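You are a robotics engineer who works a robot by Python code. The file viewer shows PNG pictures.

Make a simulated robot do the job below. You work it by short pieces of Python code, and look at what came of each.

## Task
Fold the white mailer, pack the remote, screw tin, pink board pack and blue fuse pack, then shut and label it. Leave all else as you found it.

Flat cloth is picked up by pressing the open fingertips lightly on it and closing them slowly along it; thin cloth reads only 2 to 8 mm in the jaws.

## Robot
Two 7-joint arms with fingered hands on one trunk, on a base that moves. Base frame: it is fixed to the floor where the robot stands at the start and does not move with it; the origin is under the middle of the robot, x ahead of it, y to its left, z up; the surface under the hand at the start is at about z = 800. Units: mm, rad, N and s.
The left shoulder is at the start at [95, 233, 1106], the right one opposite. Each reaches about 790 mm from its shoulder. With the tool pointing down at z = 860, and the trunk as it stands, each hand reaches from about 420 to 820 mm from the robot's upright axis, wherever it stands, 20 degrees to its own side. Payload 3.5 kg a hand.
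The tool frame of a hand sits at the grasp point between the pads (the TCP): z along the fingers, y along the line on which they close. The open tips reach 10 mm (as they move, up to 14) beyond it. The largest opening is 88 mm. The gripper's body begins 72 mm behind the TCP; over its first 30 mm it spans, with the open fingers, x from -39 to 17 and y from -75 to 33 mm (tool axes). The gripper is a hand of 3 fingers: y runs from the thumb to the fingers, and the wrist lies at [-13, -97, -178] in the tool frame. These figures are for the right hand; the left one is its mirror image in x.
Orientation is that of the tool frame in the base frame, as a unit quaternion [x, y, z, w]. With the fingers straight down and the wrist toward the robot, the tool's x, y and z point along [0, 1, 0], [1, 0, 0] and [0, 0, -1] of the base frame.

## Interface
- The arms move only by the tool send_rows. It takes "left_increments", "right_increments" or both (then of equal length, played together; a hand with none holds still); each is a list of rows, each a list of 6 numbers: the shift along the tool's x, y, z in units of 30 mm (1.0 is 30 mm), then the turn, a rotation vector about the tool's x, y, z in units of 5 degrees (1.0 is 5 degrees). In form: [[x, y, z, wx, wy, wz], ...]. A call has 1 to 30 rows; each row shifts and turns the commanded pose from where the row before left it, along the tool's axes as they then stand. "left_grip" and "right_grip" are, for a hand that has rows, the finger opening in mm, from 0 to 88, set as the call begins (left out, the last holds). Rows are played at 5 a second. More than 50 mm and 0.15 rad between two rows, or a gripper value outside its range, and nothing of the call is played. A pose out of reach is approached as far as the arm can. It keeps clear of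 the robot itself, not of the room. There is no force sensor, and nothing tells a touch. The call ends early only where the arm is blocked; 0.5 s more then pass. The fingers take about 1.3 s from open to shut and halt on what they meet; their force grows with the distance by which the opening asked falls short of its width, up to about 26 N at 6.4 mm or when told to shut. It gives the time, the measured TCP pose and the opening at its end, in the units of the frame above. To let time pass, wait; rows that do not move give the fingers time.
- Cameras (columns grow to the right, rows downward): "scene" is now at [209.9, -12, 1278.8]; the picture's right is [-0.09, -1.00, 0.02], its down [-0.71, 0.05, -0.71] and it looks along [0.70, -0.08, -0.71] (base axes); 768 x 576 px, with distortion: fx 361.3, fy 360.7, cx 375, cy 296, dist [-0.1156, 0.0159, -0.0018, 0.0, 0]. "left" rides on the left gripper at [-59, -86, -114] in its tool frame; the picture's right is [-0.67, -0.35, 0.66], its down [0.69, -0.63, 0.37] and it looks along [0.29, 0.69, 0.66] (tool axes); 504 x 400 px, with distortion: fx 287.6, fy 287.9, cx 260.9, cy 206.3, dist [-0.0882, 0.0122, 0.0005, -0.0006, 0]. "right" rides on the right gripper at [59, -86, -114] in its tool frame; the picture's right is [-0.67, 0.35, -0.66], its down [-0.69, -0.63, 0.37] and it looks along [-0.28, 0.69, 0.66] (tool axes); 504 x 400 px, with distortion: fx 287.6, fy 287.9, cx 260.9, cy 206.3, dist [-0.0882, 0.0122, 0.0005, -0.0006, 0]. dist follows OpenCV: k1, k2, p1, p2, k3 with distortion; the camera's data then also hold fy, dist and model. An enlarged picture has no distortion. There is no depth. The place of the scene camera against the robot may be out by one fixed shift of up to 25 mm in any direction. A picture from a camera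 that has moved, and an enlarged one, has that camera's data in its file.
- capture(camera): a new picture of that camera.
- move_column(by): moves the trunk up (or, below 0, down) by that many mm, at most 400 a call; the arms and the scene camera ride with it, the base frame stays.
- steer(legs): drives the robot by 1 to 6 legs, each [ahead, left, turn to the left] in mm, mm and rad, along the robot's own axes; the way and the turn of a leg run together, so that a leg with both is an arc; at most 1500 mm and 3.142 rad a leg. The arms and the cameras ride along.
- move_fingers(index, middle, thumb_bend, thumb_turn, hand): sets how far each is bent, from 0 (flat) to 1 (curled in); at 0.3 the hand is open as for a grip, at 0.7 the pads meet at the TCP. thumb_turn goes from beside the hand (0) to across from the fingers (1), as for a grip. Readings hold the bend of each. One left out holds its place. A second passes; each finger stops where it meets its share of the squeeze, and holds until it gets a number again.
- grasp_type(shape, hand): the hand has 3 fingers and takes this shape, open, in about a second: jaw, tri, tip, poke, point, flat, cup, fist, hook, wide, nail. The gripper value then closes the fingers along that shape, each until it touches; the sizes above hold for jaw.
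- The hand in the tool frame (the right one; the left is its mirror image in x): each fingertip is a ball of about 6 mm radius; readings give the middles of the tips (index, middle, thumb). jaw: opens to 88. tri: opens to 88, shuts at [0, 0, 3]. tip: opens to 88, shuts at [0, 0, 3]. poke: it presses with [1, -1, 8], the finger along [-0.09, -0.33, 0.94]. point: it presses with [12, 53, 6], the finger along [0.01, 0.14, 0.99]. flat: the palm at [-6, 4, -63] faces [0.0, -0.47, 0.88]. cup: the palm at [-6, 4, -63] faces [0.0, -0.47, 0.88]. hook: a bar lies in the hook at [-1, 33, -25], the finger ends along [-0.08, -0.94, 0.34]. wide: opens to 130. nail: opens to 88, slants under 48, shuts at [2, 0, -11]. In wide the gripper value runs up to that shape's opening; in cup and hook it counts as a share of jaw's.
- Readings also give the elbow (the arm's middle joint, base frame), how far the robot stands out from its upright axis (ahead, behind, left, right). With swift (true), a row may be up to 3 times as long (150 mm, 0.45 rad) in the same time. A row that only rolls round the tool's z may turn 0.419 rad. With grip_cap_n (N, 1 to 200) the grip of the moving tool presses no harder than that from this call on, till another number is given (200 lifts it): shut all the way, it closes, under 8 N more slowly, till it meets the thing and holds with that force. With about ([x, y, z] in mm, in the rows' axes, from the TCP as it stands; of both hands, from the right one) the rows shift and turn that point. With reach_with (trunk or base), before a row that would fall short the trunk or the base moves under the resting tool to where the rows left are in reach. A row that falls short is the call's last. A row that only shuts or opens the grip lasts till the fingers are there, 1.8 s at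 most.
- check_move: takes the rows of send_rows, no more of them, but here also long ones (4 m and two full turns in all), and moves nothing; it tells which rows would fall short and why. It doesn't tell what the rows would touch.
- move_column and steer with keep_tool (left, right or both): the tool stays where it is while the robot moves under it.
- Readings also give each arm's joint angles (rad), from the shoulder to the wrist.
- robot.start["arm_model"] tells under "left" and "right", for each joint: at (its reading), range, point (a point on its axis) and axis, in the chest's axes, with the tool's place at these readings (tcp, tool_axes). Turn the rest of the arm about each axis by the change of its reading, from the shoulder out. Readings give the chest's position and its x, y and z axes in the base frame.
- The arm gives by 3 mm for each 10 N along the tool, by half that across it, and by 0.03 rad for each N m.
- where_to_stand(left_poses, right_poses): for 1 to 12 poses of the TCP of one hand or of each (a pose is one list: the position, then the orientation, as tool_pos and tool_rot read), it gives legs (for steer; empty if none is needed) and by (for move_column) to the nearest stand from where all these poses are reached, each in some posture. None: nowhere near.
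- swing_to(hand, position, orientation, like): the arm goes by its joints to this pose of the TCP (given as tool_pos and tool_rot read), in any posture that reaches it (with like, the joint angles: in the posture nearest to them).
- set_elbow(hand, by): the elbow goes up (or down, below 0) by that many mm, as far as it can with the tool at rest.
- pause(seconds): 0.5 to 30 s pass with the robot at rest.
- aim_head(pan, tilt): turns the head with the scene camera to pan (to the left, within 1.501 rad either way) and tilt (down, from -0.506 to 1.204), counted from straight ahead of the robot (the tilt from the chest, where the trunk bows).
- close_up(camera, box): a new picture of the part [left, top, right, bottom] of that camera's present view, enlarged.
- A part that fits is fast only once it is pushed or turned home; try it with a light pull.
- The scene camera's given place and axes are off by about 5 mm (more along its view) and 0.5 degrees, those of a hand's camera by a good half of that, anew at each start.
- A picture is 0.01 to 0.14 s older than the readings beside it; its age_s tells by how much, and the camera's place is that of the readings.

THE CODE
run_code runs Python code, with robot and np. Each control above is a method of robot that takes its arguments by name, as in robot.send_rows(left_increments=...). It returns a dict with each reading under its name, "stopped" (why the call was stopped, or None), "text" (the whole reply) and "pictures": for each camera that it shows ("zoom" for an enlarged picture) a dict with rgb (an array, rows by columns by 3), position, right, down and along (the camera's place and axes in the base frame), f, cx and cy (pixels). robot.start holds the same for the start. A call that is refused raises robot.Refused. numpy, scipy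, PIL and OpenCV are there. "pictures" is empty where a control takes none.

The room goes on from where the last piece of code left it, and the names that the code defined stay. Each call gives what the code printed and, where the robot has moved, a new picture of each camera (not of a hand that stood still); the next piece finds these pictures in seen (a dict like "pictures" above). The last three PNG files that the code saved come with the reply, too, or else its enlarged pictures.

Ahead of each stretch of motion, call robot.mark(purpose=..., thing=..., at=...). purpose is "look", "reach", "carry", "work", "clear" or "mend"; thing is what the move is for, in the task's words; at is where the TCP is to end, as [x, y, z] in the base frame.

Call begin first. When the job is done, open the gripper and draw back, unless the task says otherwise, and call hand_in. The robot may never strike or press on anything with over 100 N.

Request:
begin()

```text
The code runs in /workdir/runs/start0.
time: 0.0
left_tool_pos: [463.2, 46.9, 1028.7]
left_tool_rot: [0.707, 0.707, -0.001, 0.0]
left_opening: 87.7
left_shape: jaw
left_bend: [0.3, 0.3, 0.3, 0.97]
left_fingertips: [[-5.3, 48.8, 2.0], [8.6, 50.6, 3.1], [-0.3, -49.1, 0.9]]
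left_joint angles: [1.791, 0.859, -1.052, 2.133, 1.969, -2.194, 2.361]
left_elbow: [372.3, 344.2, 1162.5]
right_tool_pos: [450.5, -334.5, 1020.0]
right_tool_rot: [0.708, 0.707, 0.0, -0.001]
right_opening: 87.4
right_shape: jaw
right_bend: [0.3, 0.3, 0.3, 0.97]
right_fingertips: [[4.6, 49.5, 2.3], [-9.7, 49.9, 2.2], [-0.7, -49.4, 1.0]]
right_joint angles: [1.442, 1.941, -1.012, 2.285, 1.831, -1.265, 1.225]
right_elbow: [121.9, -520.1, 1201.2]
trunk travel left (down, up): [-175.0, 280.0]
robot x, y, heading: [1.3, 2.6, 0.002]
stands out: [527.0, 230.0, 404.0, 596.0]
chest position: [35.8, -0.7, 1094.8]
chest axes: [[0.9781, 0.0002, -0.2081], [0.0, 1.0, 0.001], [0.2081, -0.001, 0.9781]]
head pan, tilt: [-0.094, 0.579]
at 0 s; pictures: scene, right, left
```

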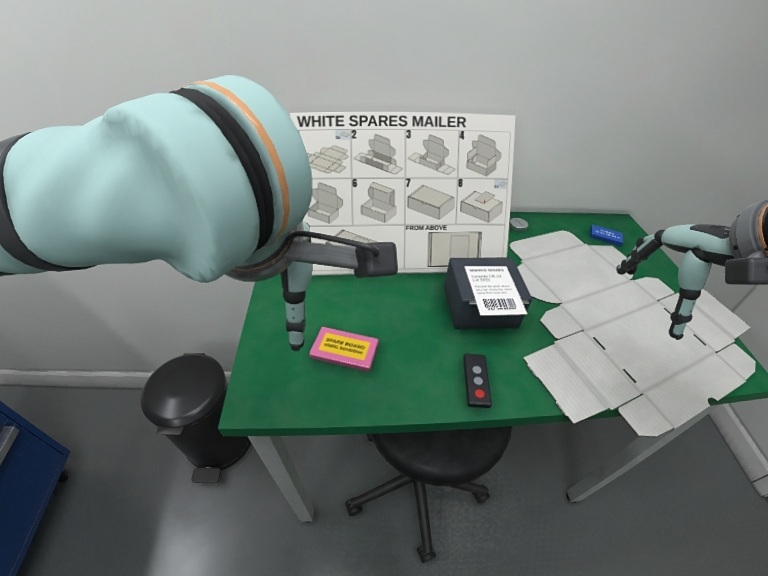

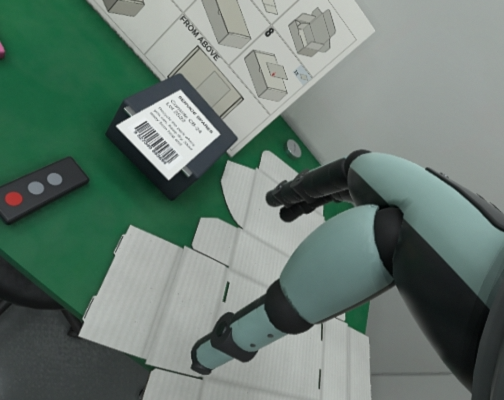

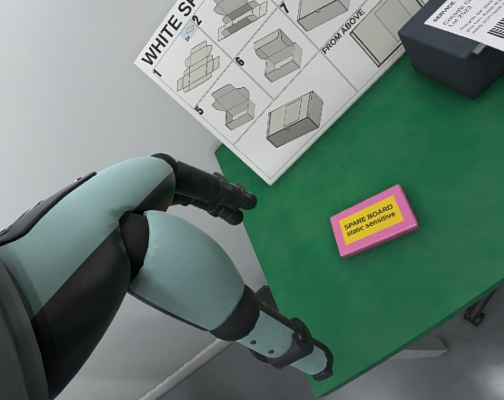

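```python
import numpy as np, cv2
from PIL import Image
print(robot.start.keys())
for k,v in robot.start.items():
    if k not in('pictures','text'): print(k,v)
for c,p in robot.start['pictures'].items():
    print(c,{k:v for k,v in p.items() if k!='rgb'})
r=robot.close_up(camera='scene',box=[290,105,530,285])
Image.fromarray(r['pictures']['zoom']['rgb']).save('z1.png')
print({k:v for k,v in r['pictures']['zoom'].items() if k!='rgb'}, r['pictures']['zoom']['rgb'].shape)
r=robot.close_up(camera='scene',box=[490,205,768,445])
Image.fromarray(r['pictures']['zoom']['rgb']).save('z2.png')
r=robot.close_up(camera='left',box=[130,0,430,200])
Image.fromarray(r['pictures']['zoom']['rgb']).save('z3.png')
```

```text
dict_keys(['stopped', 'text', 'time', 'left_tool_pos', 'left_tool_rot', 'left_opening', 'left_shape', 'left_bend', 'left_fingertips', 'left_joint angles', 'left_elbow', 'right_tool_pos', 'right_tool_rot', 'right_opening', 'right_shape', 'right_bend', 'right_fingertips', 'right_joint angles', 'right_elbow', 'trunk travel left (down, up)', 'robot x, y, heading', 'stands out', 'chest position', 'chest axes', 'head pan, tilt', 'pictures', 'arm_model'])
stopped None
time 0.0
left_tool_pos [463.2, 46.9, 1028.7]
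left_tool_rot [0.707, 0.707, -0.001, 0.0]
left_opening 87.7
left_shape jaw
left_bend [0.3, 0.3, 0.3, 0.97]
left_fingertips [[-5.3, 48.8, 2.0], [8.6, 50.6, 3.1], [-0.3, -49.1, 0.9]]
left_joint angles [1.791, 0.859, -1.052, 2.133, 1.969, -2.194, 2.361]
left_elbow [372.3, 344.2, 1162.5]
right_tool_pos [450.5, -334.5, 1020.0]
right_tool_rot [0.708, 0.707, 0.0, -0.001]
right_opening 87.4
right_shape jaw
right_bend [0.3, 0.3, 0.3, 0.97]
right_fingertips [[4.6, 49.5, 2.3], [-9.7, 49.9, 2.2], [-0.7, -49.4, 1.0]]
right_joint angles [1.442, 1.941, -1.012, 2.285, 1.831, -1.265, 1.225]
right_elbow [121.9, -520.1, 1201.2]
trunk travel left (down, up) [-175.0, 280.0]
robot x, y, heading [1.3, 2.6, 0.002]
stands out [527.0, 230.0, 404.0, 596.0]
chest position [35.8, -0.7, 1094.8]
chest axes [[0.9781, 0.0002, -0.2081], [0.0, 1.0, 0.001], [0.2081, -0.001, 0.9781]]
head pan, tilt [-0.094, 0.579]
arm_model {'left': {'at': [1.79158, 0.85818, -1.05208, 2.13262, 1.96838, -2.19423, 2.36161], 'range': [[-1.15192, 2.96706], [-0.40143, 2.56563], [-2.56563, 2.56563], [0.03491, 2.51327], [-2.86234, 2.86234], [-2.86234, 2.86234], [-3.00197, 3.00197]], 'point': [[36.3, 174.1, 0.5], [55.7, 234.4, 23.7], [130.3, 275.1, 54.0], [314.4, 344.9, 134.8], [325.8, 252.7, 158.4], [295.9, 61.8, 180.0], [337.5, 61.7, 144.0]], 'axis': [[0.0008, -0.9556, -0.2946], [-0.222, -0.2874, 0.9317], [-0.8267, -0.4512, -0.3361], [0.4491, -0.1692, -0.8773], [0.1535, 0.9819, -0.1109], [-0.7766, 0.6156, -0.1341], [-0.7563, 0.001, 0.6542]], 'slides': [False, False, False, False, False, False, False], 'tcp': [428.0, 48.9, 26.5], 'tool_axes': [[0.0003, 1.0, -0.0012], [0.9776, 0.0, 0.2103], [0.2103, -0.0012, -0.9776]]}, 'right': {'at': [1.44094, 1.94028, -1.01229, 2.28533, 1.8312, -1.26519, 1.22487], 'range': [[-1.15192, 2.96706],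 [-0.40143, 2.56563], [-2.56563, 2.56563], [0.03491, 2.51327], [-2.86234, 2.86234], [-2.86234, 2.86234], [-3.00197, 3.00197]], 'point': [[36.2, -171.9, 0.8], [55.9, -234.1, 17.5], [49.6, -320.0, 45.0], [61.0, -518.3, 121.2], [143.4, -476.2, 146.3], [285.4, -345.3, 168.9], [327.0, -345.4, 132.9]], 'axis': [[-0.0012, -0.955, 0.2965], [-0.1265, -0.294, -0.9474], [-0.0701, -0.9501, 0.3041], [-0.4171, 0.3049, 0.8562], [0.7304, 0.6731, 0.1161], [0.9109, -0.2951, 0.2883], [0.7561, -0.0006, -0.6545]], 'slides': [False, False, False, False, False, False, False], 'tcp': [417.5, -332.7, 15.4], 'tool_axes': [[0.0014, 1.0, 0.0007], [0.9777, -0.0016, 0.2099], [0.2099, 0.0004, -0.9777]]}}
scene {'position': array([ 209.9,  -12. , 1278.8]), 'right': array([-0.0924, -0.9955,  0.0186]), 'down': array([-0.7071,  0.0525, -0.7052]), 'along': array([ 0.7011, -0.0784, -0.7088]), 'f': 361.3, 'cx': 375.0, 'cy': 296.0, 'fy': 360.7, 'dist': array([-0.1156,  0.0159, -0.0018,  0.    ,  0.    ]), 'model': 'radial', 'age_s': 0.049}
right {'position': array([ 362.8, -276.2, 1134.7]), 'right': array([ 0.3473, -0.6722,  0.6537]), 'down': array([-0.6307, -0.6834, -0.3676]), 'along': array([ 0.6939, -0.2846, -0.6614]), 'f': 287.6, 'cx': 260.9, 'cy': 206.3, 'fy': 287.9, 'dist': array([-0.0882,  0.0122,  0.0005, -0.0006,  0.    ]), 'model': 'radial', 'age_s': 0.032}
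left {'position': array([ 377.9,  -13.7, 1144.4]), 'right': array([-0.3492, -0.6694, -0.6557]), 'down': array([-0.63  ,  0.6856, -0.3645]), 'along': array([ 0.6936,  0.2858, -0.6612]), 'f': 287.6, 'cx': 260.9, 'cy': 206.3, 'fy': 287.9, 'dist': array([-0.0882,  0.0122,  0.0005, -0.0006,  0.    ]), 'model': 'radial', 'age_s': 0.046}
{'position': array([ 209.9,  -12. , 1278.8]), 'right': array([-0.0924, -0.9955,  0.0186]), 'down': array([-0.7071,  0.0525, -0.7052]), 'along': array([ 0.7011, -0.0784, -0.7088]), 'f': 1091.0, 'cx': 270.0, 'cy': 609.1, 'age_s': 0.049} (576, 768, 3)
at 0 s; pictures: z1.png, z2.png, z3.png
```

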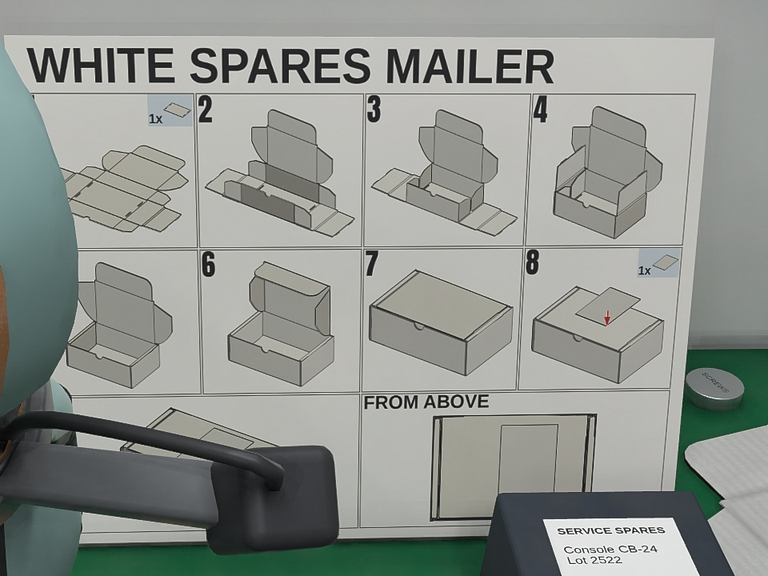

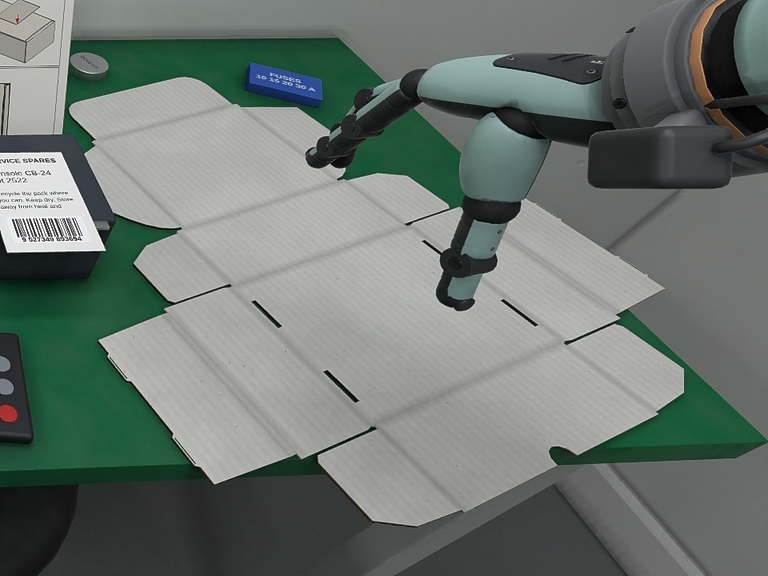

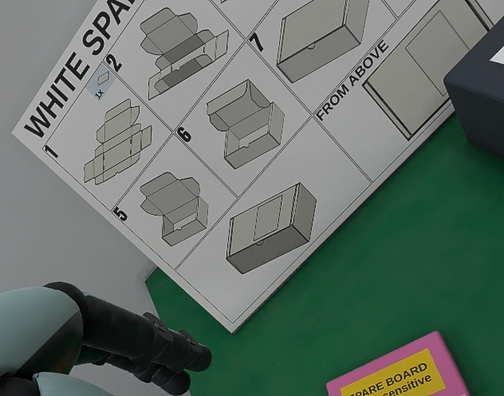

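```python
def zoom(cam,box,name):
    r=robot.close_up(camera=cam,box=list(box))
    p=r['pictures']['zoom']
    Image.fromarray(p['rgb']).save(name)
    return p
zoom('scene',[305,125,415,207],'z1.png')
zoom('scene',[405,125,515,207],'z2.png')
zoom('scene',[305,175,415,257],'z3.png')
```

```text
at 0 s; pictures: z1.png, z2.png, z3.png
```

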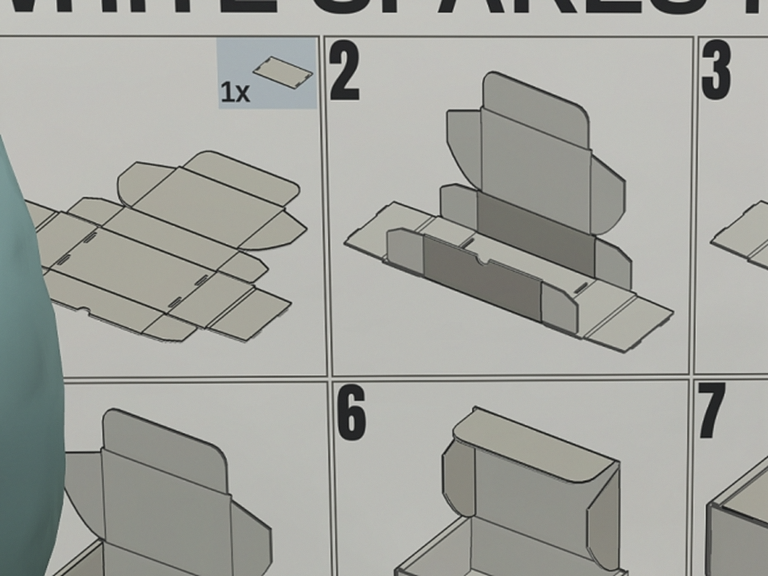

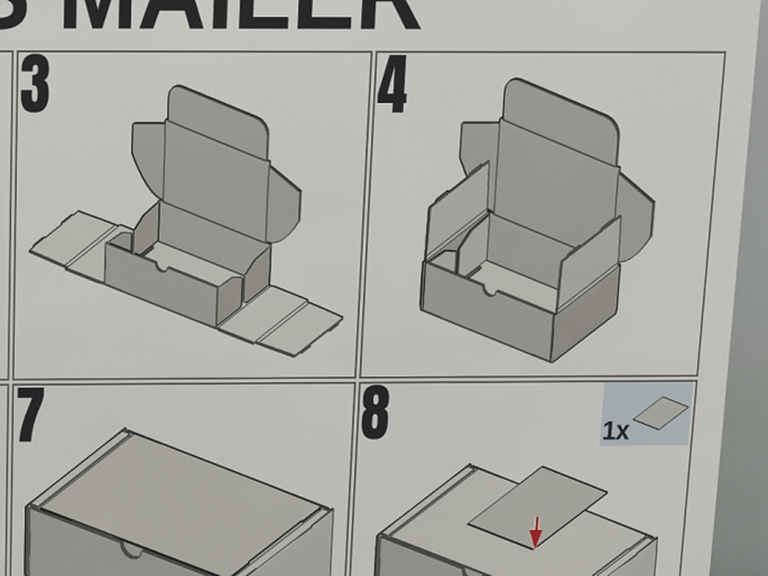

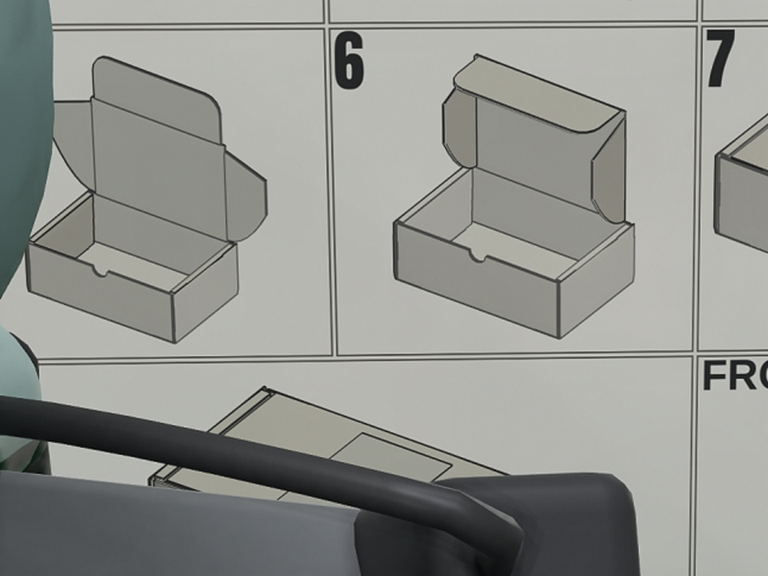

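```python
zoom('scene',[400,175,520,275],'z1.png')
zoom('scene',[435,245,555,335],'z2.png')
zoom('right',[95,20,295,200],'z3.png')
```

```text
at 0 s; pictures: z1.png, z2.png, z3.png
```

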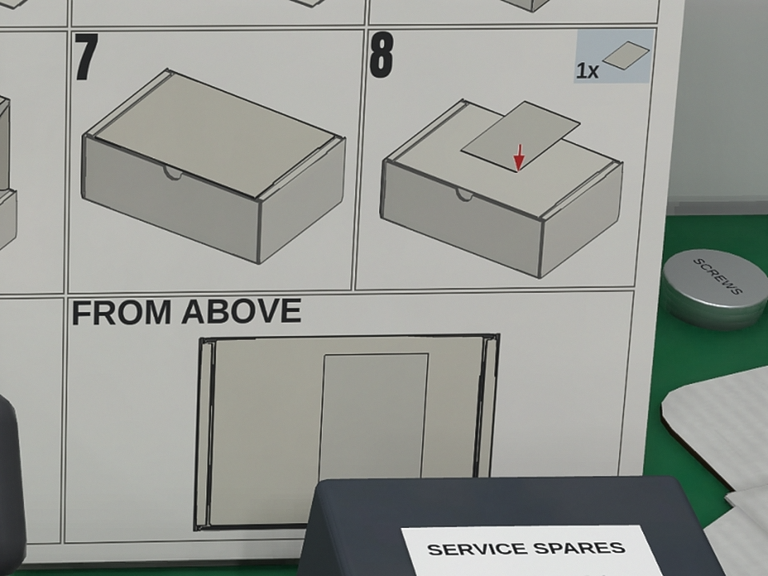

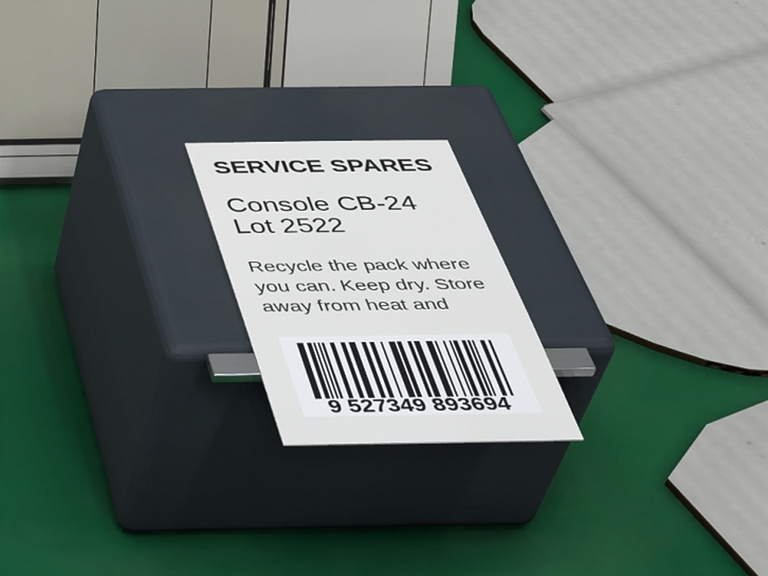

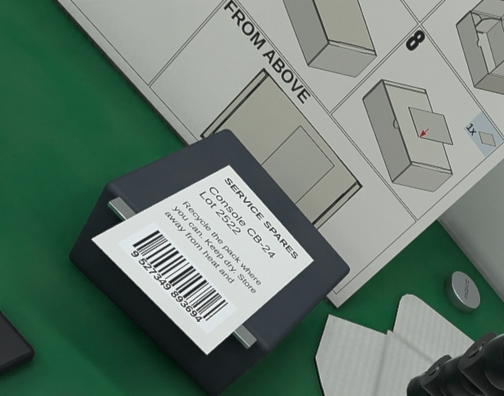

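```python
from scipy.spatial.transform import Rotation as Rot
def ray(p,u,v):
    fx=p['f']; fy=p.get('fy',fx)
    if 'dist' in p and p['dist'] is not None:
        K=np.array([[fx,0,p['cx']],[0,fy,p['cy']],[0,0,1]])
        q=cv2.undistortPointsIter(np.array([[[u,v]]],float),K,np.array(p['dist'],float),None,None,(3,100,1e-9))[0,0]
    else: q=np.array([(u-p['cx'])/fx,(v-p['cy'])/fy])
    d=p['along']+q[0]*p['right']+q[1]*p['down']
    return np.array(p['position'],float),d/np.linalg.norm(d)
def onz(p,u,v,z):
    o,d=ray(p,u,v); return o+d*(z-o[2])/d[2]
def proj(p,X):
    X=np.atleast_2d(np.array(X,float))-p['position']
    z=X@p['along']; x=X@p['right']/z; y=X@p['down']/z
    if 'dist' in p and p['dist'] is not None:
        k1,k2,p1,p2,k3=p['dist']; r2=x*x+y*y; s=1+k1*r2+k2*r2**2+k3*r2**3
        x,y=x*s+2*p1*x*y+p2*(r2+2*x*x), y*s+p1*(r2+2*y*y)+2*p2*x*y
    return np.c_[p['cx']+p['f']*x,p['cy']+p.get('fy',p['f'])*y]
def tri(*obs):
    A=np.zeros((3,3));b=np.zeros(3);rs=[]
    for p,u,v in obs:
        o,d=ray(p,u,v);M=np.eye(3)-np.outer(d,d);A+=M;b+=M@o;rs.append((o,M))
    X=np.linalg.solve(A,b)
    return X,[round(float(np.linalg.norm(M@(X-o))),1) for o,M in rs]
np.set_printoptions(precision=1,suppress=True,linewidth=160)
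A1=zoom('scene',[500,215,660,335],'z1.png')
A2=zoom('scene',[510,310,690,445],'z2.png')
A3=zoom('scene',[618,265,768,415],'z3.png')
```

```text
at 0 s; pictures: z1.png, z2.png, z3.png
```

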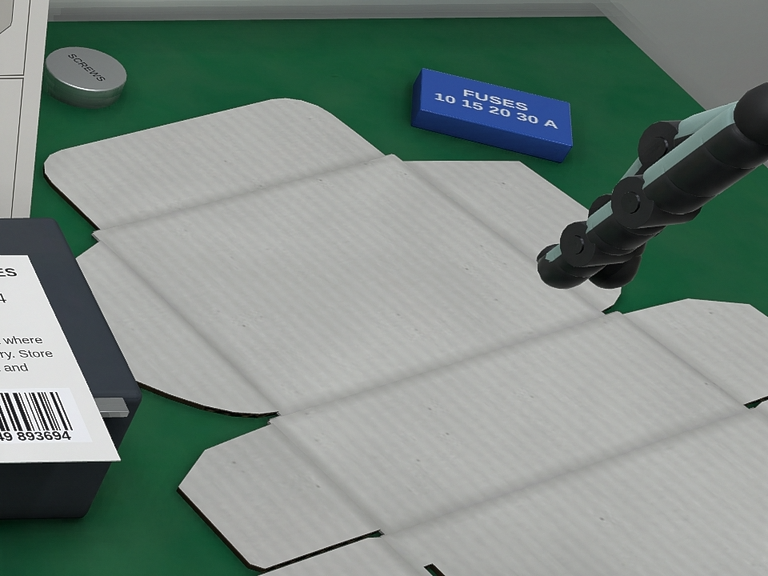

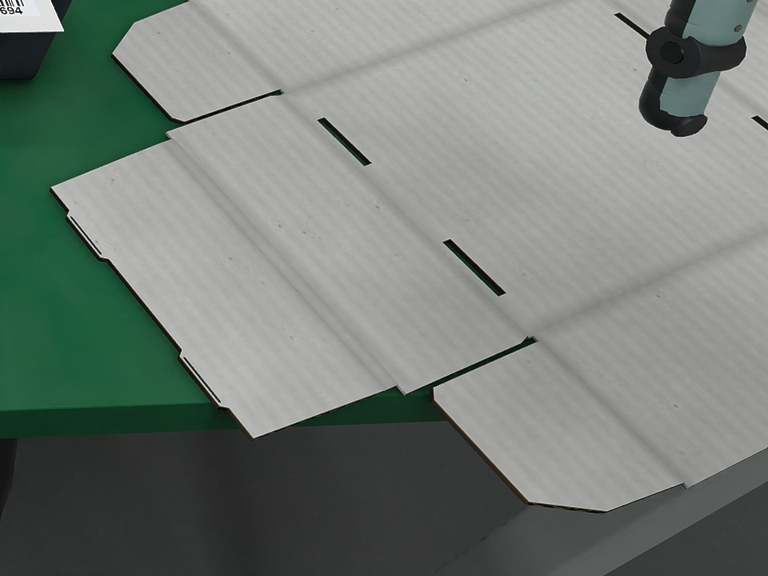

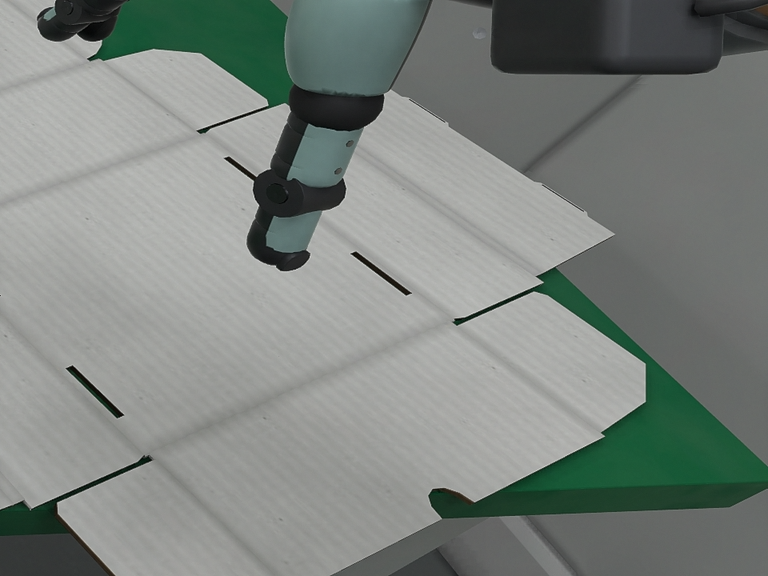

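```python
B1=zoom('right',[70,205,290,400],'z1.png')
B2=zoom('right',[180,125,340,275],'z2.png')
B3=zoom('right',[220,260,400,400],'z3.png')
```

```text
at 0 s; pictures: z1.png, z2.png, z3.png
```

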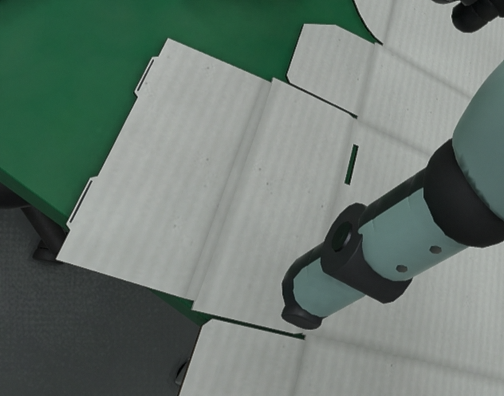

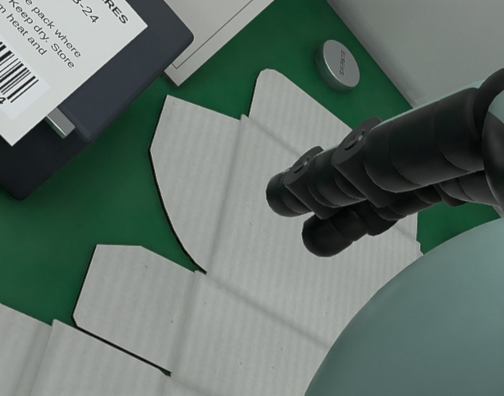

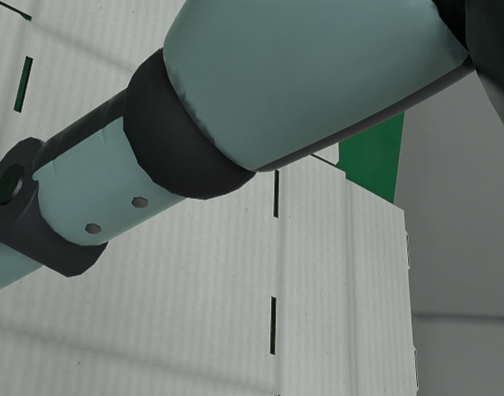

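```python
pairs={
'Lin_back':((A2,52,187),(B1,168,38)),
'Lin_front':((A2,254,437),(B1,57,259)),
'Lout_back':((A2,167,132),(B1,273,78)),
'Lout_front':((A2,405,393),(B1,193,309)),
'cornerBL':((A2,282,92),(B1,357,117)),
'cornerFL':((A2,532,339),(B1,304,336)),
'slotL_a':((A2,322,119),(B1,355,145)),
'slotL_b':((A2,367,164),(B1,348,184)),
'earBL1':((A1,205,449),(B2,141,246)),
'earBL2':((A1,179,488),(B2,97,245)),
'lidL':((A1,279,414),(B2,205,272)),
'tin':((A1,86,69),(B2,342,64)),
'slotR_a':((A3,354,253),(B3,274,297)),
'slotR_b':((A3,408,294),(B3,273,354)),
}
for k,(a,b) in pairs.items():
    X,e=tri(a,b); print(k,X,e,'| scene z=803',onz(*a,803),'right',onz(*b,803))
```

```text
Lin_back [ 514.  -283.3  821.2] [4.6, 4.6] | scene z=803 [ 520.6 -294.   803. ] right [ 528.  -282.6  803. ]
Lin_front [ 399.7 -318.7  813.6] [4.4, 4.4] | scene z=803 [ 399.9 -327.5  803. ] right [ 405.  -318.1  803. ]
Lout_back [ 538.  -347.3  822.7] [4.4, 4.4] | scene z=803 [ 546.8 -361.3  803. ] right [ 554.4 -351.2  803. ]
Lout_front [ 413.3 -390.4  809.7] [4.4, 4.4] | scene z=803 [ 412.3 -398.1  803. ] right [ 418.3 -390.5  803. ]
cornerBL [ 556.4 -412.   823.9] [5.0, 5.0] | scene z=803 [ 565.9 -429.3  803. ] right [ 575.6 -421.1  803. ]
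cornerFL [ 433.  -460.4  805.7] [4.6, 4.6] | scene z=803 [ 430.5 -465.7  803. ] right [ 437.5 -459.3  803. ]
slotL_a [ 538.1 -420.4  825.4] [4.9, 4.9] | scene z=803 [ 548.4 -440.1  803. ] right [ 556.6 -430.5  803. ]
slotL_b [ 517.4 -433.7  817.2] [4.9, 4.9] | scene z=803 [ 521.4 -446.9  803. ] right [ 529.7 -439.8  803. ]
earBL1 [ 601.6 -359.9  826.9] [4.2, 4.2] | scene z=803 [ 616.5 -376.7  803. ] right [ 625.9 -366.7  803. ]
earBL2 [ 584.  -341.4  825. ] [4.6, 4.6] | scene z=803 [ 595.9 -356.   803. ] right [ 605.7 -346.   803. ]
lidL [ 615.  -396.7  831.2] [4.5, 4.5] | scene z=803 [ 634.2 -418.8  803. ] right [ 644.9 -408.8  803. ]
tin [ 850.5 -403.8  842.5] [2.8, 2.8] | scene z=803 [ 903.3 -436.2  803. ] right [ 922.4 -423.   803. ]
slotR_a [ 543.9 -663.8  792.7] [5.4, 5.4] | scene z=803 [ 532.8 -653.6  803. ] right [ 542.5 -648.7  803. ]
slotR_b [ 522.3 -686.9  780.5] [4.5, 4.5] | scene z=803 [ 505.8 -660.7  803. ] right [ 514.7 -656.9  803. ]
at 0 s; pictures: none, as the robot has not moved
```

```python
C1=zoom('left',[384,0,504,110],'z1.png')
C2=zoom('left',[310,165,440,275],'z2.png')
C3=zoom('scene',[275,300,395,390],'z3.png')
```

```text
at 0 s; pictures: z1.png, z2.png, z3.png
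```

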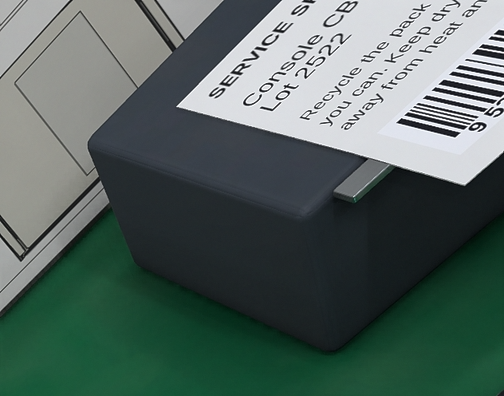

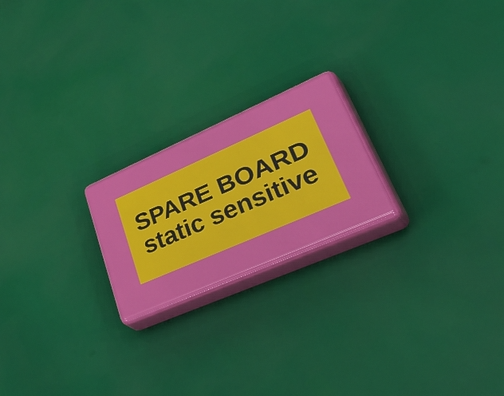

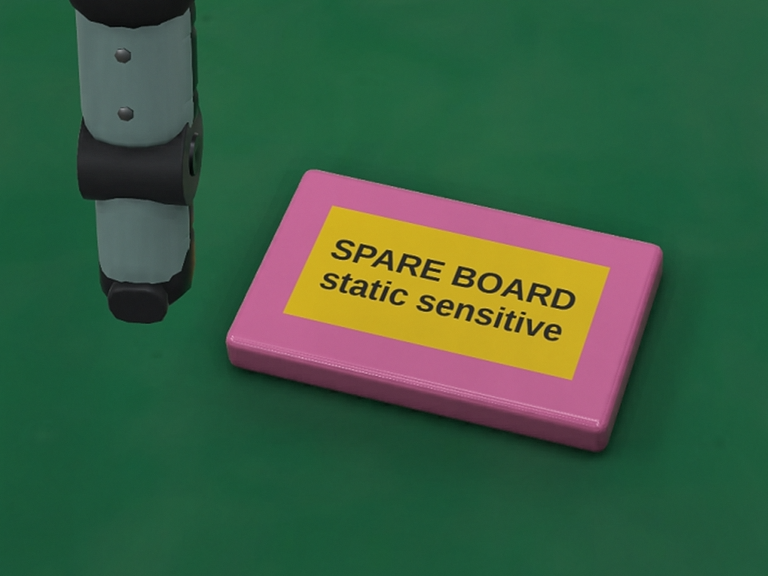

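```python
D1=zoom('right',[0,135,110,240],'z1.png')
D2=zoom('scene',[430,340,530,420],'z2.png')
D3=zoom('right',[100,65,245,205],'z3.png')
```

```text
at 0 s; pictures: z1.png, z2.png, z3.png
```

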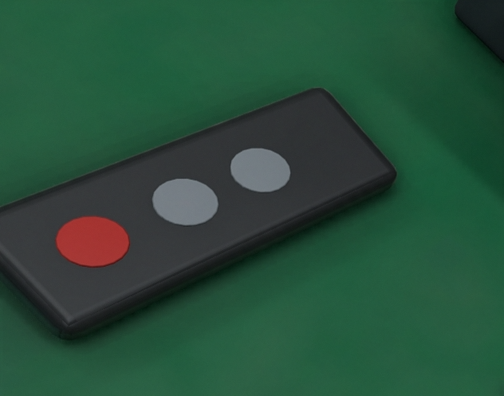

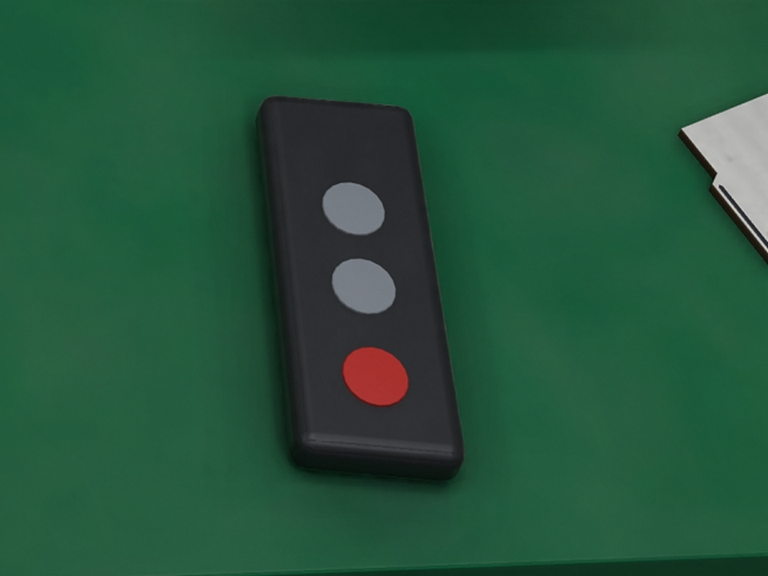

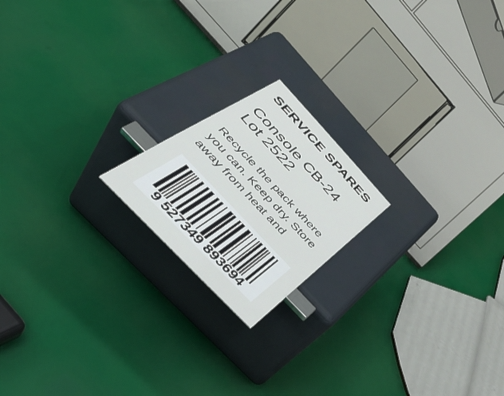

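```python
from scipy.optimize import least_squares
E1=zoom('scene',[435,245,555,335],'z2.png')
E2=zoom('scene',[400,175,520,275],'z1.png')
for d in (A1,A2,A3,C3,D2,E1,E2): d['cam']='scene'
for d in (B1,B2,B3,D1,D3): d['cam']='right'
for d in (C1,C2): d['cam']='left'
obs={k:list(v) for k,v in pairs.items()}
obs.update({
'labTL':[(E1,185,142),(D3,279,79),(C1,177,107)],
'labBL':[(E1,282,445),(D3,99,175),(C1,467,185)],
'labTR':[(E1,448,140),(D3,390,204)],
'labBR':[(E1,583,440),(D3,250,328)],
'y1':[(C3,332,206),(C2,115,199)],
'y2':[(C3,610,267),(C2,310,109)],
'y3':[(C3,572,380),(C2,350,198)],
'y4':[(C3,283,313),(C2,140,284)],
'r1':[(D2,353,208),(D1,260,170)],
'r2':[(D2,364,286),(D1,185,201.5)],
'r3':[(D2,375.5,376),(D1,92.5,241)],
'postTL':[(E2,325,354),(D3,374,27),(C1,81,12)],
'postTR':[(E2,428,353),(D3,418,80)],
})
flat=['Lin_back','Lin_front','Lout_back','Lout_front','cornerBL','cornerFL','slotL_a','slotL_b','earBL1','earBL2','lidL','slotR_a','slotR_b']
def corr(p,par):
    # par: shift(3, camera axes right,down,along), rot(3, camera axes)
    M=np.c_[p['right'],p['down'],p['along']]
    M2=M@Rot.from_rotvec(par[3:6]).as_matrix()
    q=dict(p); q['position']=np.array(p['position'])+M@par[:3]
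    q['right'],q['down'],q['along']=M2.T
    return q
names=list(obs)
X0=np.array([tri(*obs[k])[0] for k in names])
def res(x):
    cp={'scene':x[0:6],'right':x[6:12],'left':x[12:18]}; zt=x[18]; X=x[19:].reshape(-1,3); r=[]
    for k,Xi in zip(names,X):
        for p,u,v in obs[k]:
            e=(proj(corr(p,cp[p['cam']]),Xi)[0]-[u,v])/p['f']*330/0.35
            r+=list(e)
        if k in flat: r.append((Xi[2]-zt)/0.7)
    r+=list(x[0:3]/14)+list(x[3:6]/0.006)
    for o in (6,12): r+=list(x[o:o+3]/2)+list(x[o+3:o+6]/0.0035)
    r.append((zt-803)/8)
    return np.array(r)
s=least_squares(res,np.r_[np.zeros(18),803,X0.ravel()],x_scale=np.r_[[1,1,1,.002,.002,.002]*3,1,np.ones(X0.size)])
np.set_printoptions(precision=4)
print(s.cost,s.x[:19]);np.set_printoptions(precision=1)
CP={'scene':s.x[0:6],'right':s.x[6:12],'left':s.x[12:18]}
for k,Xi in zip(names,s.x[19:].reshape(-1,3)): print(k,Xi)
cov=np.linalg.inv(s.jac.T@s.jac); print(np.sqrt(np.diag(cov))[[0,1,2,18]])
```

```text
366.0206510830092 [-20.33    -5.4853  -1.7078   0.0048   0.0133   0.0112  -1.2612   0.2379   1.1133  -0.0128   0.0079   0.0141  -0.5209  -0.9921  -1.5631  -0.0217  -0.0037
  -0.0164 800.0538]
Lin_back [ 528.8 -285.6  800.3]
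Lin_front [ 404.9 -318.5  799.8]
Lout_back [ 554.1 -355.   800.2]
Lout_front [ 416.7 -391.5  799.6]
cornerBL [ 573.7 -425.6  800.1]
cornerFL [ 434.5 -461.   799.7]
slotL_a [ 554.5 -434.8  800.4]
slotL_b [ 527.5 -443.3  799.8]
earBL1 [ 625.5 -372.2  800.2]
earBL2 [ 605.4 -350.9  800.1]
lidL [ 643.3 -415.   800.4]
tin [ 903.3 -429.3  811.5]
slotR_a [ 535.8 -653.7  800.1]
slotR_b [ 507.9 -661.   800. ]
labTL [ 693.3 -209.5  865.5]
labBL [ 569.1 -203.   871. ]
labTR [ 675.2 -288.4  875.9]
labBR [ 561.3 -281.   872.9]
y1 [554.2  33.8 872.6]
y2 [543.3 -27.7 857.1]
y3 [516.4 -17.5 850.7]
y4 [530.6  45.4 863.9]
r1 [ 508.2 -195.1  810.3]
r2 [ 488.3 -191.2  810.4]
r3 [ 466.4 -186.8  810.1]
postTL [ 755.6 -218.9  887.8]
postTR [ 782.  -252.7  869.1]
[2.7 2.  3.  3.9]
at 0 s; pictures: z2.png, z1.png
```

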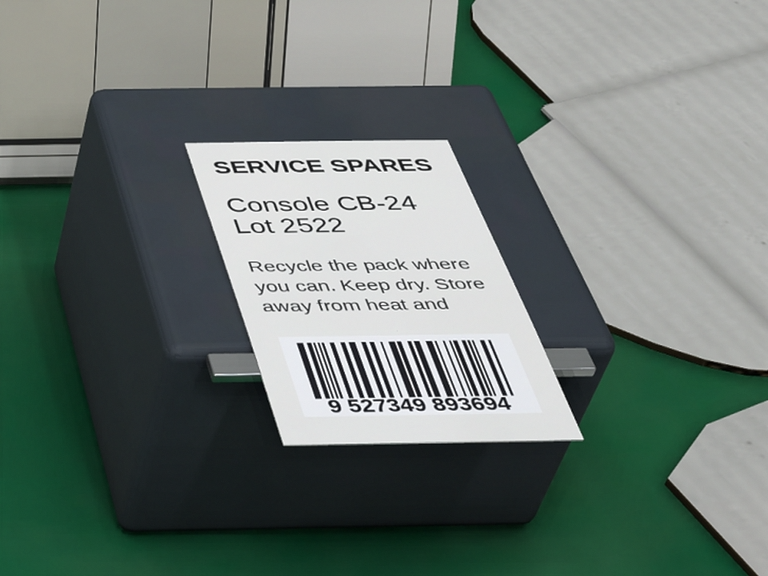

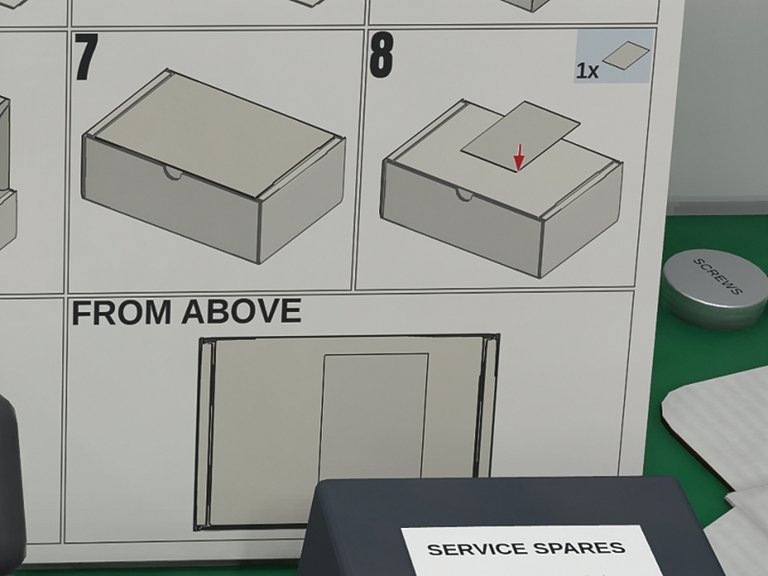

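```python
obs['postTL']=[(E2,325,354),(D3,374,27),(C1,15,78)]
obs['postTR']=[(E2,428,353),(D3,418,80),(C1,81,12)]
names=list(obs)
X0=np.array([tri(*obs[k])[0] for k in names])
groups=[['y1','y2','y3','y4'],['r1','r2','r3'],['labTL','labTR','labBL','labBR']]
def res(x):
    cp={'scene':x[0:6],'right':x[6:12],'left':x[12:18]}; zt=x[18]; X=x[19:].reshape(-1,3); r=[]
    for k,Xi in zip(names,X):
        for p,u,v in obs[k]:
            e=(proj(corr(p,cp[p['cam']]),Xi)[0]-[u,v])/p['f']*330/0.25
            r+=list(e)
        if k in flat: r.append((Xi[2]-zt)/0.5)
    for g in groups:
        z=np.array([X[names.index(k)][2] for k in g]); r+=list((z-z.mean())/0.5)
    r+=list(x[0:3]/14)+list(x[3:6]/0.006)
    for o in (6,12): r+=list(x[o:o+3]/2)+list(x[o+3:o+6]/0.0035)
    r.append((zt-803)/8)
    return np.array(r)
s=least_squares(res,np.r_[np.zeros(18),803,X0.ravel()],x_scale=np.r_[[1,1,1,.002,.002,.002]*3,1,np.ones(X0.size)])
np.set_printoptions(precision=4)
print(s.cost,s.x[:19]);np.set_printoptions(precision=1)
CP={'scene':s.x[0:6],'right':s.x[6:12],'left':s.x[12:18]}
for k,Xi in zip(names,s.x[19:].reshape(-1,3)): print(k,Xi)
cov=np.linalg.inv(s.jac.T@s.jac); print(np.sqrt(np.diag(cov))[[0,1,2,18]])
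```

```text
15.476792021988967 [-10.209   -5.1589  -6.094   -0.0007  -0.0056  -0.0041  -0.4711   0.4807   0.3244  -0.0017  -0.0005  -0.0004  -0.2331  -0.3457  -0.0924  -0.0001   0.0016
   0.0013 806.2136]
Lin_back [ 525.  -283.   806.4]
Lin_front [ 403.7 -317.9  806.3]
Lout_back [ 551.3 -350.6  806.3]
Lout_front [ 416.8 -389.5  806. ]
cornerBL [ 572.  -419.6  806.1]
cornerFL [ 435.7 -457.4  806.1]
slotL_a [ 553.2 -429.1  806.5]
slotL_b [ 526.9 -438.   806. ]
earBL1 [ 621.9 -366.   806.2]
earBL2 [ 601.7 -345.5  806.1]
lidL [ 640.2 -407.7  806.4]
tin [ 903.3 -418.8  812.1]
slotR_a [ 539.4 -644.8  806.3]
slotR_b [ 512.  -652.6  806.2]
labTL [ 675.5 -206.7  878.5]
labBL [ 560.7 -201.6  878.4]
labTR [ 671.4 -282.9  878.7]
labBR [ 556.7 -277.7  878.3]
y1 [594.1  38.7 816.6]
y2 [568.4 -33.  816.6]
y3 [534.5 -20.8 816.6]
y4 [560.1  51.  816.6]
r1 [ 503.1 -194.3  815.9]
r2 [ 483.4 -190.8  816. ]
r3 [ 461.7 -187.   816. ]
postTL [ 777.2 -208.6  872.8]
postTR [ 777.3 -245.3  870.7]
[2.5 1.8 2.9 3.7]
at 0 s; pictures: none, as the robot has not moved
```

```python
def C(p,cam=None):
    cam=cam or p['cam']; q=corr(p,CP[cam]); q['cam']=cam; return q
def Z(cam,box,name=None):
    p=robot.close_up(camera=cam,box=[int(b) for b in box])['pictures']['zoom']; p['cam']=cam
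    if name: Image.fromarray(p['rgb']).save(name)
    return C(p)
def cap(cam):
    p=robot.capture(camera=cam)['pictures'][cam]; return C(p,cam)
def ortho(ps,O,ex,ey,xr,yr,sc=1.5,grid=50,name=None):
    # image right = ex, image up = ey
    a=np.arange(xr[0],xr[1],1/sc); b=np.arange(yr[1],yr[0],-1/sc)
    Aa,Bb=np.meshgrid(a,b); X=np.array(O)+Aa.reshape(-1,1)*np.array(ex)+Bb.reshape(-1,1)*np.array(ey)
    out=np.zeros(Aa.shape+(3,),np.uint8)
    for p in ps:
        uv=proj(p,X).astype(np.float32); h,w=p['rgb'].shape[:2]
        ok=((uv[:,0]>1)&(uv[:,0]<w-2)&(uv[:,1]>1)&(uv[:,1]<h-2)&((X-p['position'])@p['along']>0)).reshape(Aa.shape)
        im=cv2.remap(np.ascontiguousarray(p['rgb']),uv[:,0].reshape(Aa.shape),uv[:,1].reshape(Aa.shape),cv2.INTER_LINEAR)
        out[ok]=im[ok]
    if grid:
        ov=out.copy()
        for g in range(int(np.ceil(xr[0]/grid))*grid,int(xr[1]),grid):
            u=int(round((g-xr[0])*sc)); cv2.line(ov,(u,0),(u,out.shape[0]),(255,0,0),1); cv2.putText(out,str(g),(u+2,12),0,0.4,(255,255,0),1); cv2.putText(ov,str(g),(u+2,12),0,0.4,(255,255,0),1)
        for g in range(int(np.ceil(yr[0]/grid))*grid,int(yr[1]),grid):
            v=int(round((yr[1]-g)*sc)); cv2.line(ov,(0,v),(out.shape[1],v),(255,0,0),1); cv2.putText(out,str(g),(2,v-2),0,0.4,(255,255,0),1); cv2.putText(ov,str(g),(2,v-2),0,0.4,(255,255,0),1)
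        out=cv2.addWeighted(out,0.7,ov,0.3,0)
    if name: Image.fromarray(out).save(name)
    return out
S0=C(robot.start['pictures']['scene'],'scene')
ortho([S0,C(A1),C(A2),C(A3)],[0,0,805],[0,-1,0],[1,0,0],(-250,900),(300,1050),sc=1.0,name='o1.png')
ZB=806.2
a2,a3,a1=C(A2),C(A3),C(A1)
cFL=onz(a2,532,339,ZB);cBL=onz(a2,282,92,ZB);cFR=onz(a3,456,321,ZB);cBR=onz(a3,201,131,ZB)
print(cFL,cBL,cFR,cBR)
ctr=(cFL+cBL+cFR+cBR)/4
eu=(cFR-cFL+cBR-cBL);eu/=np.linalg.norm(eu); ev=np.cross([0,0,1],eu)
print(ctr,eu*100,ev*100,np.degrees(np.arctan2(ev[1],ev[0])))
ortho([S0,a1,a2,a3],ctr,eu,ev,(-270,270),(-170,370),sc=2,name='o2.png');
```

```text
[ 435.4 -457.   806.2] [ 571.6 -419.3  806.2] [ 495.  -663.7  806.2] [ 631.  -624.8  806.2]
[ 533.2 -541.2  806.2] [ 27.7 -96.1   0. ] [96.1 27.7 -0. ] 16.098643327051565
at 0 s; pictures: o1.png, o2.png
```

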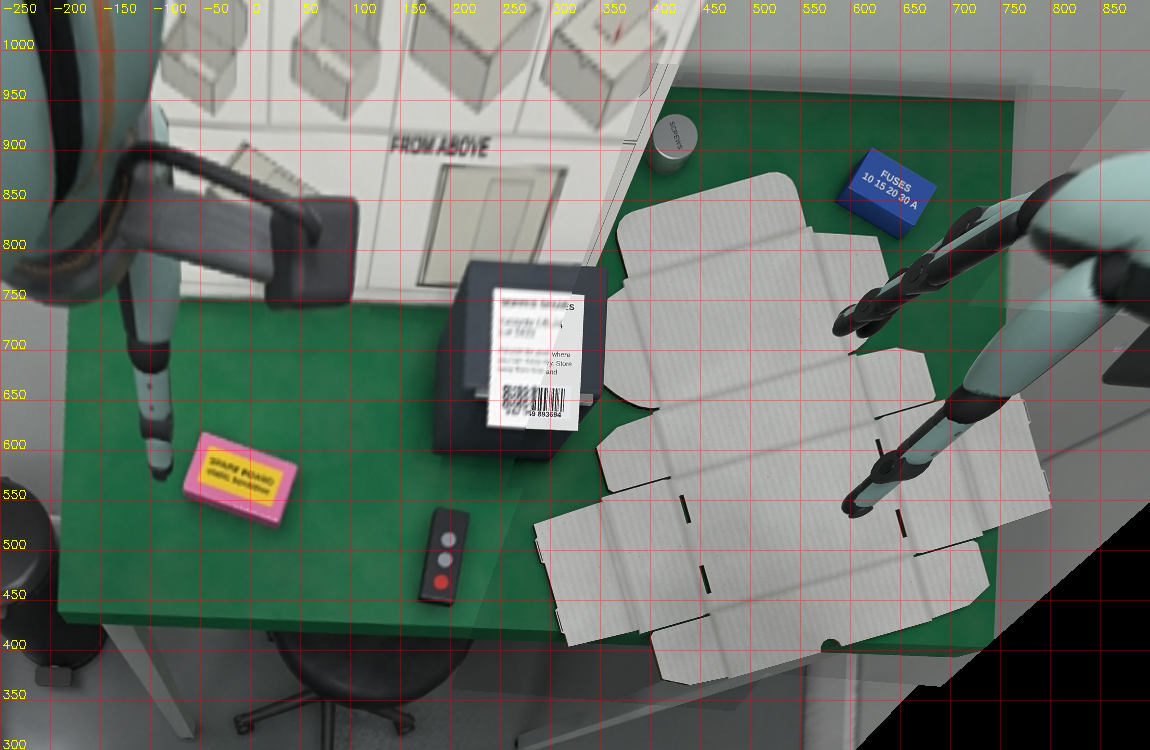

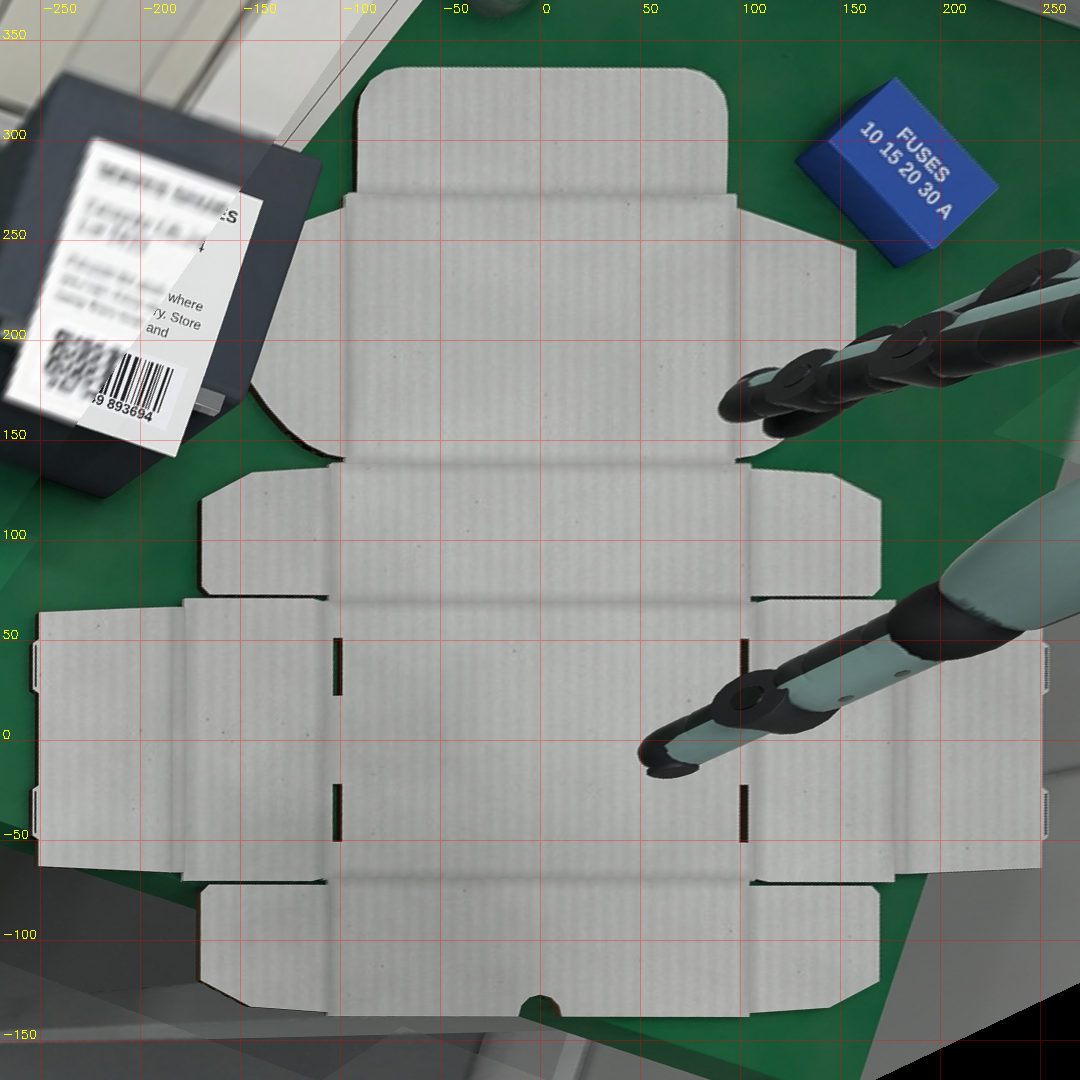

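```python
H1=Z('scene',[600,190,768,350],'z1.png')
H2=Z('right',[170,300,290,390],'z2.png')
H3=Z('right',[255,140,385,240],'z3.png')
print('floor pts',onz(S0,722,425,0),onz(S0,765,495,0),onz(S0,60,392,0),onz(S0,140,393,0))
print('table leg',onz(S0,572,500,0),onz(S0,306,520,0),'stool',onz(S0,426,555,0),onz(S0,352,510,0),onz(S0,483,497,0),onz(S0,420,472,90))
```

```text
floor pts [  619.8 -1514.      0. ] [  331.  -1494.7     0. ] [ 996.2 1248.6    0. ] [985.4 877.    0. ]
table leg [ 454.8 -719.8    0. ] [487.3 173.4   0. ] stool [ 356.  -193.3    0. ] [508.5  25.    0. ] [ 507.2 -413.5    0. ] [ 585.  -200.4   90. ]
at 0 s; pictures: z1.png, z2.png, z3.png
```

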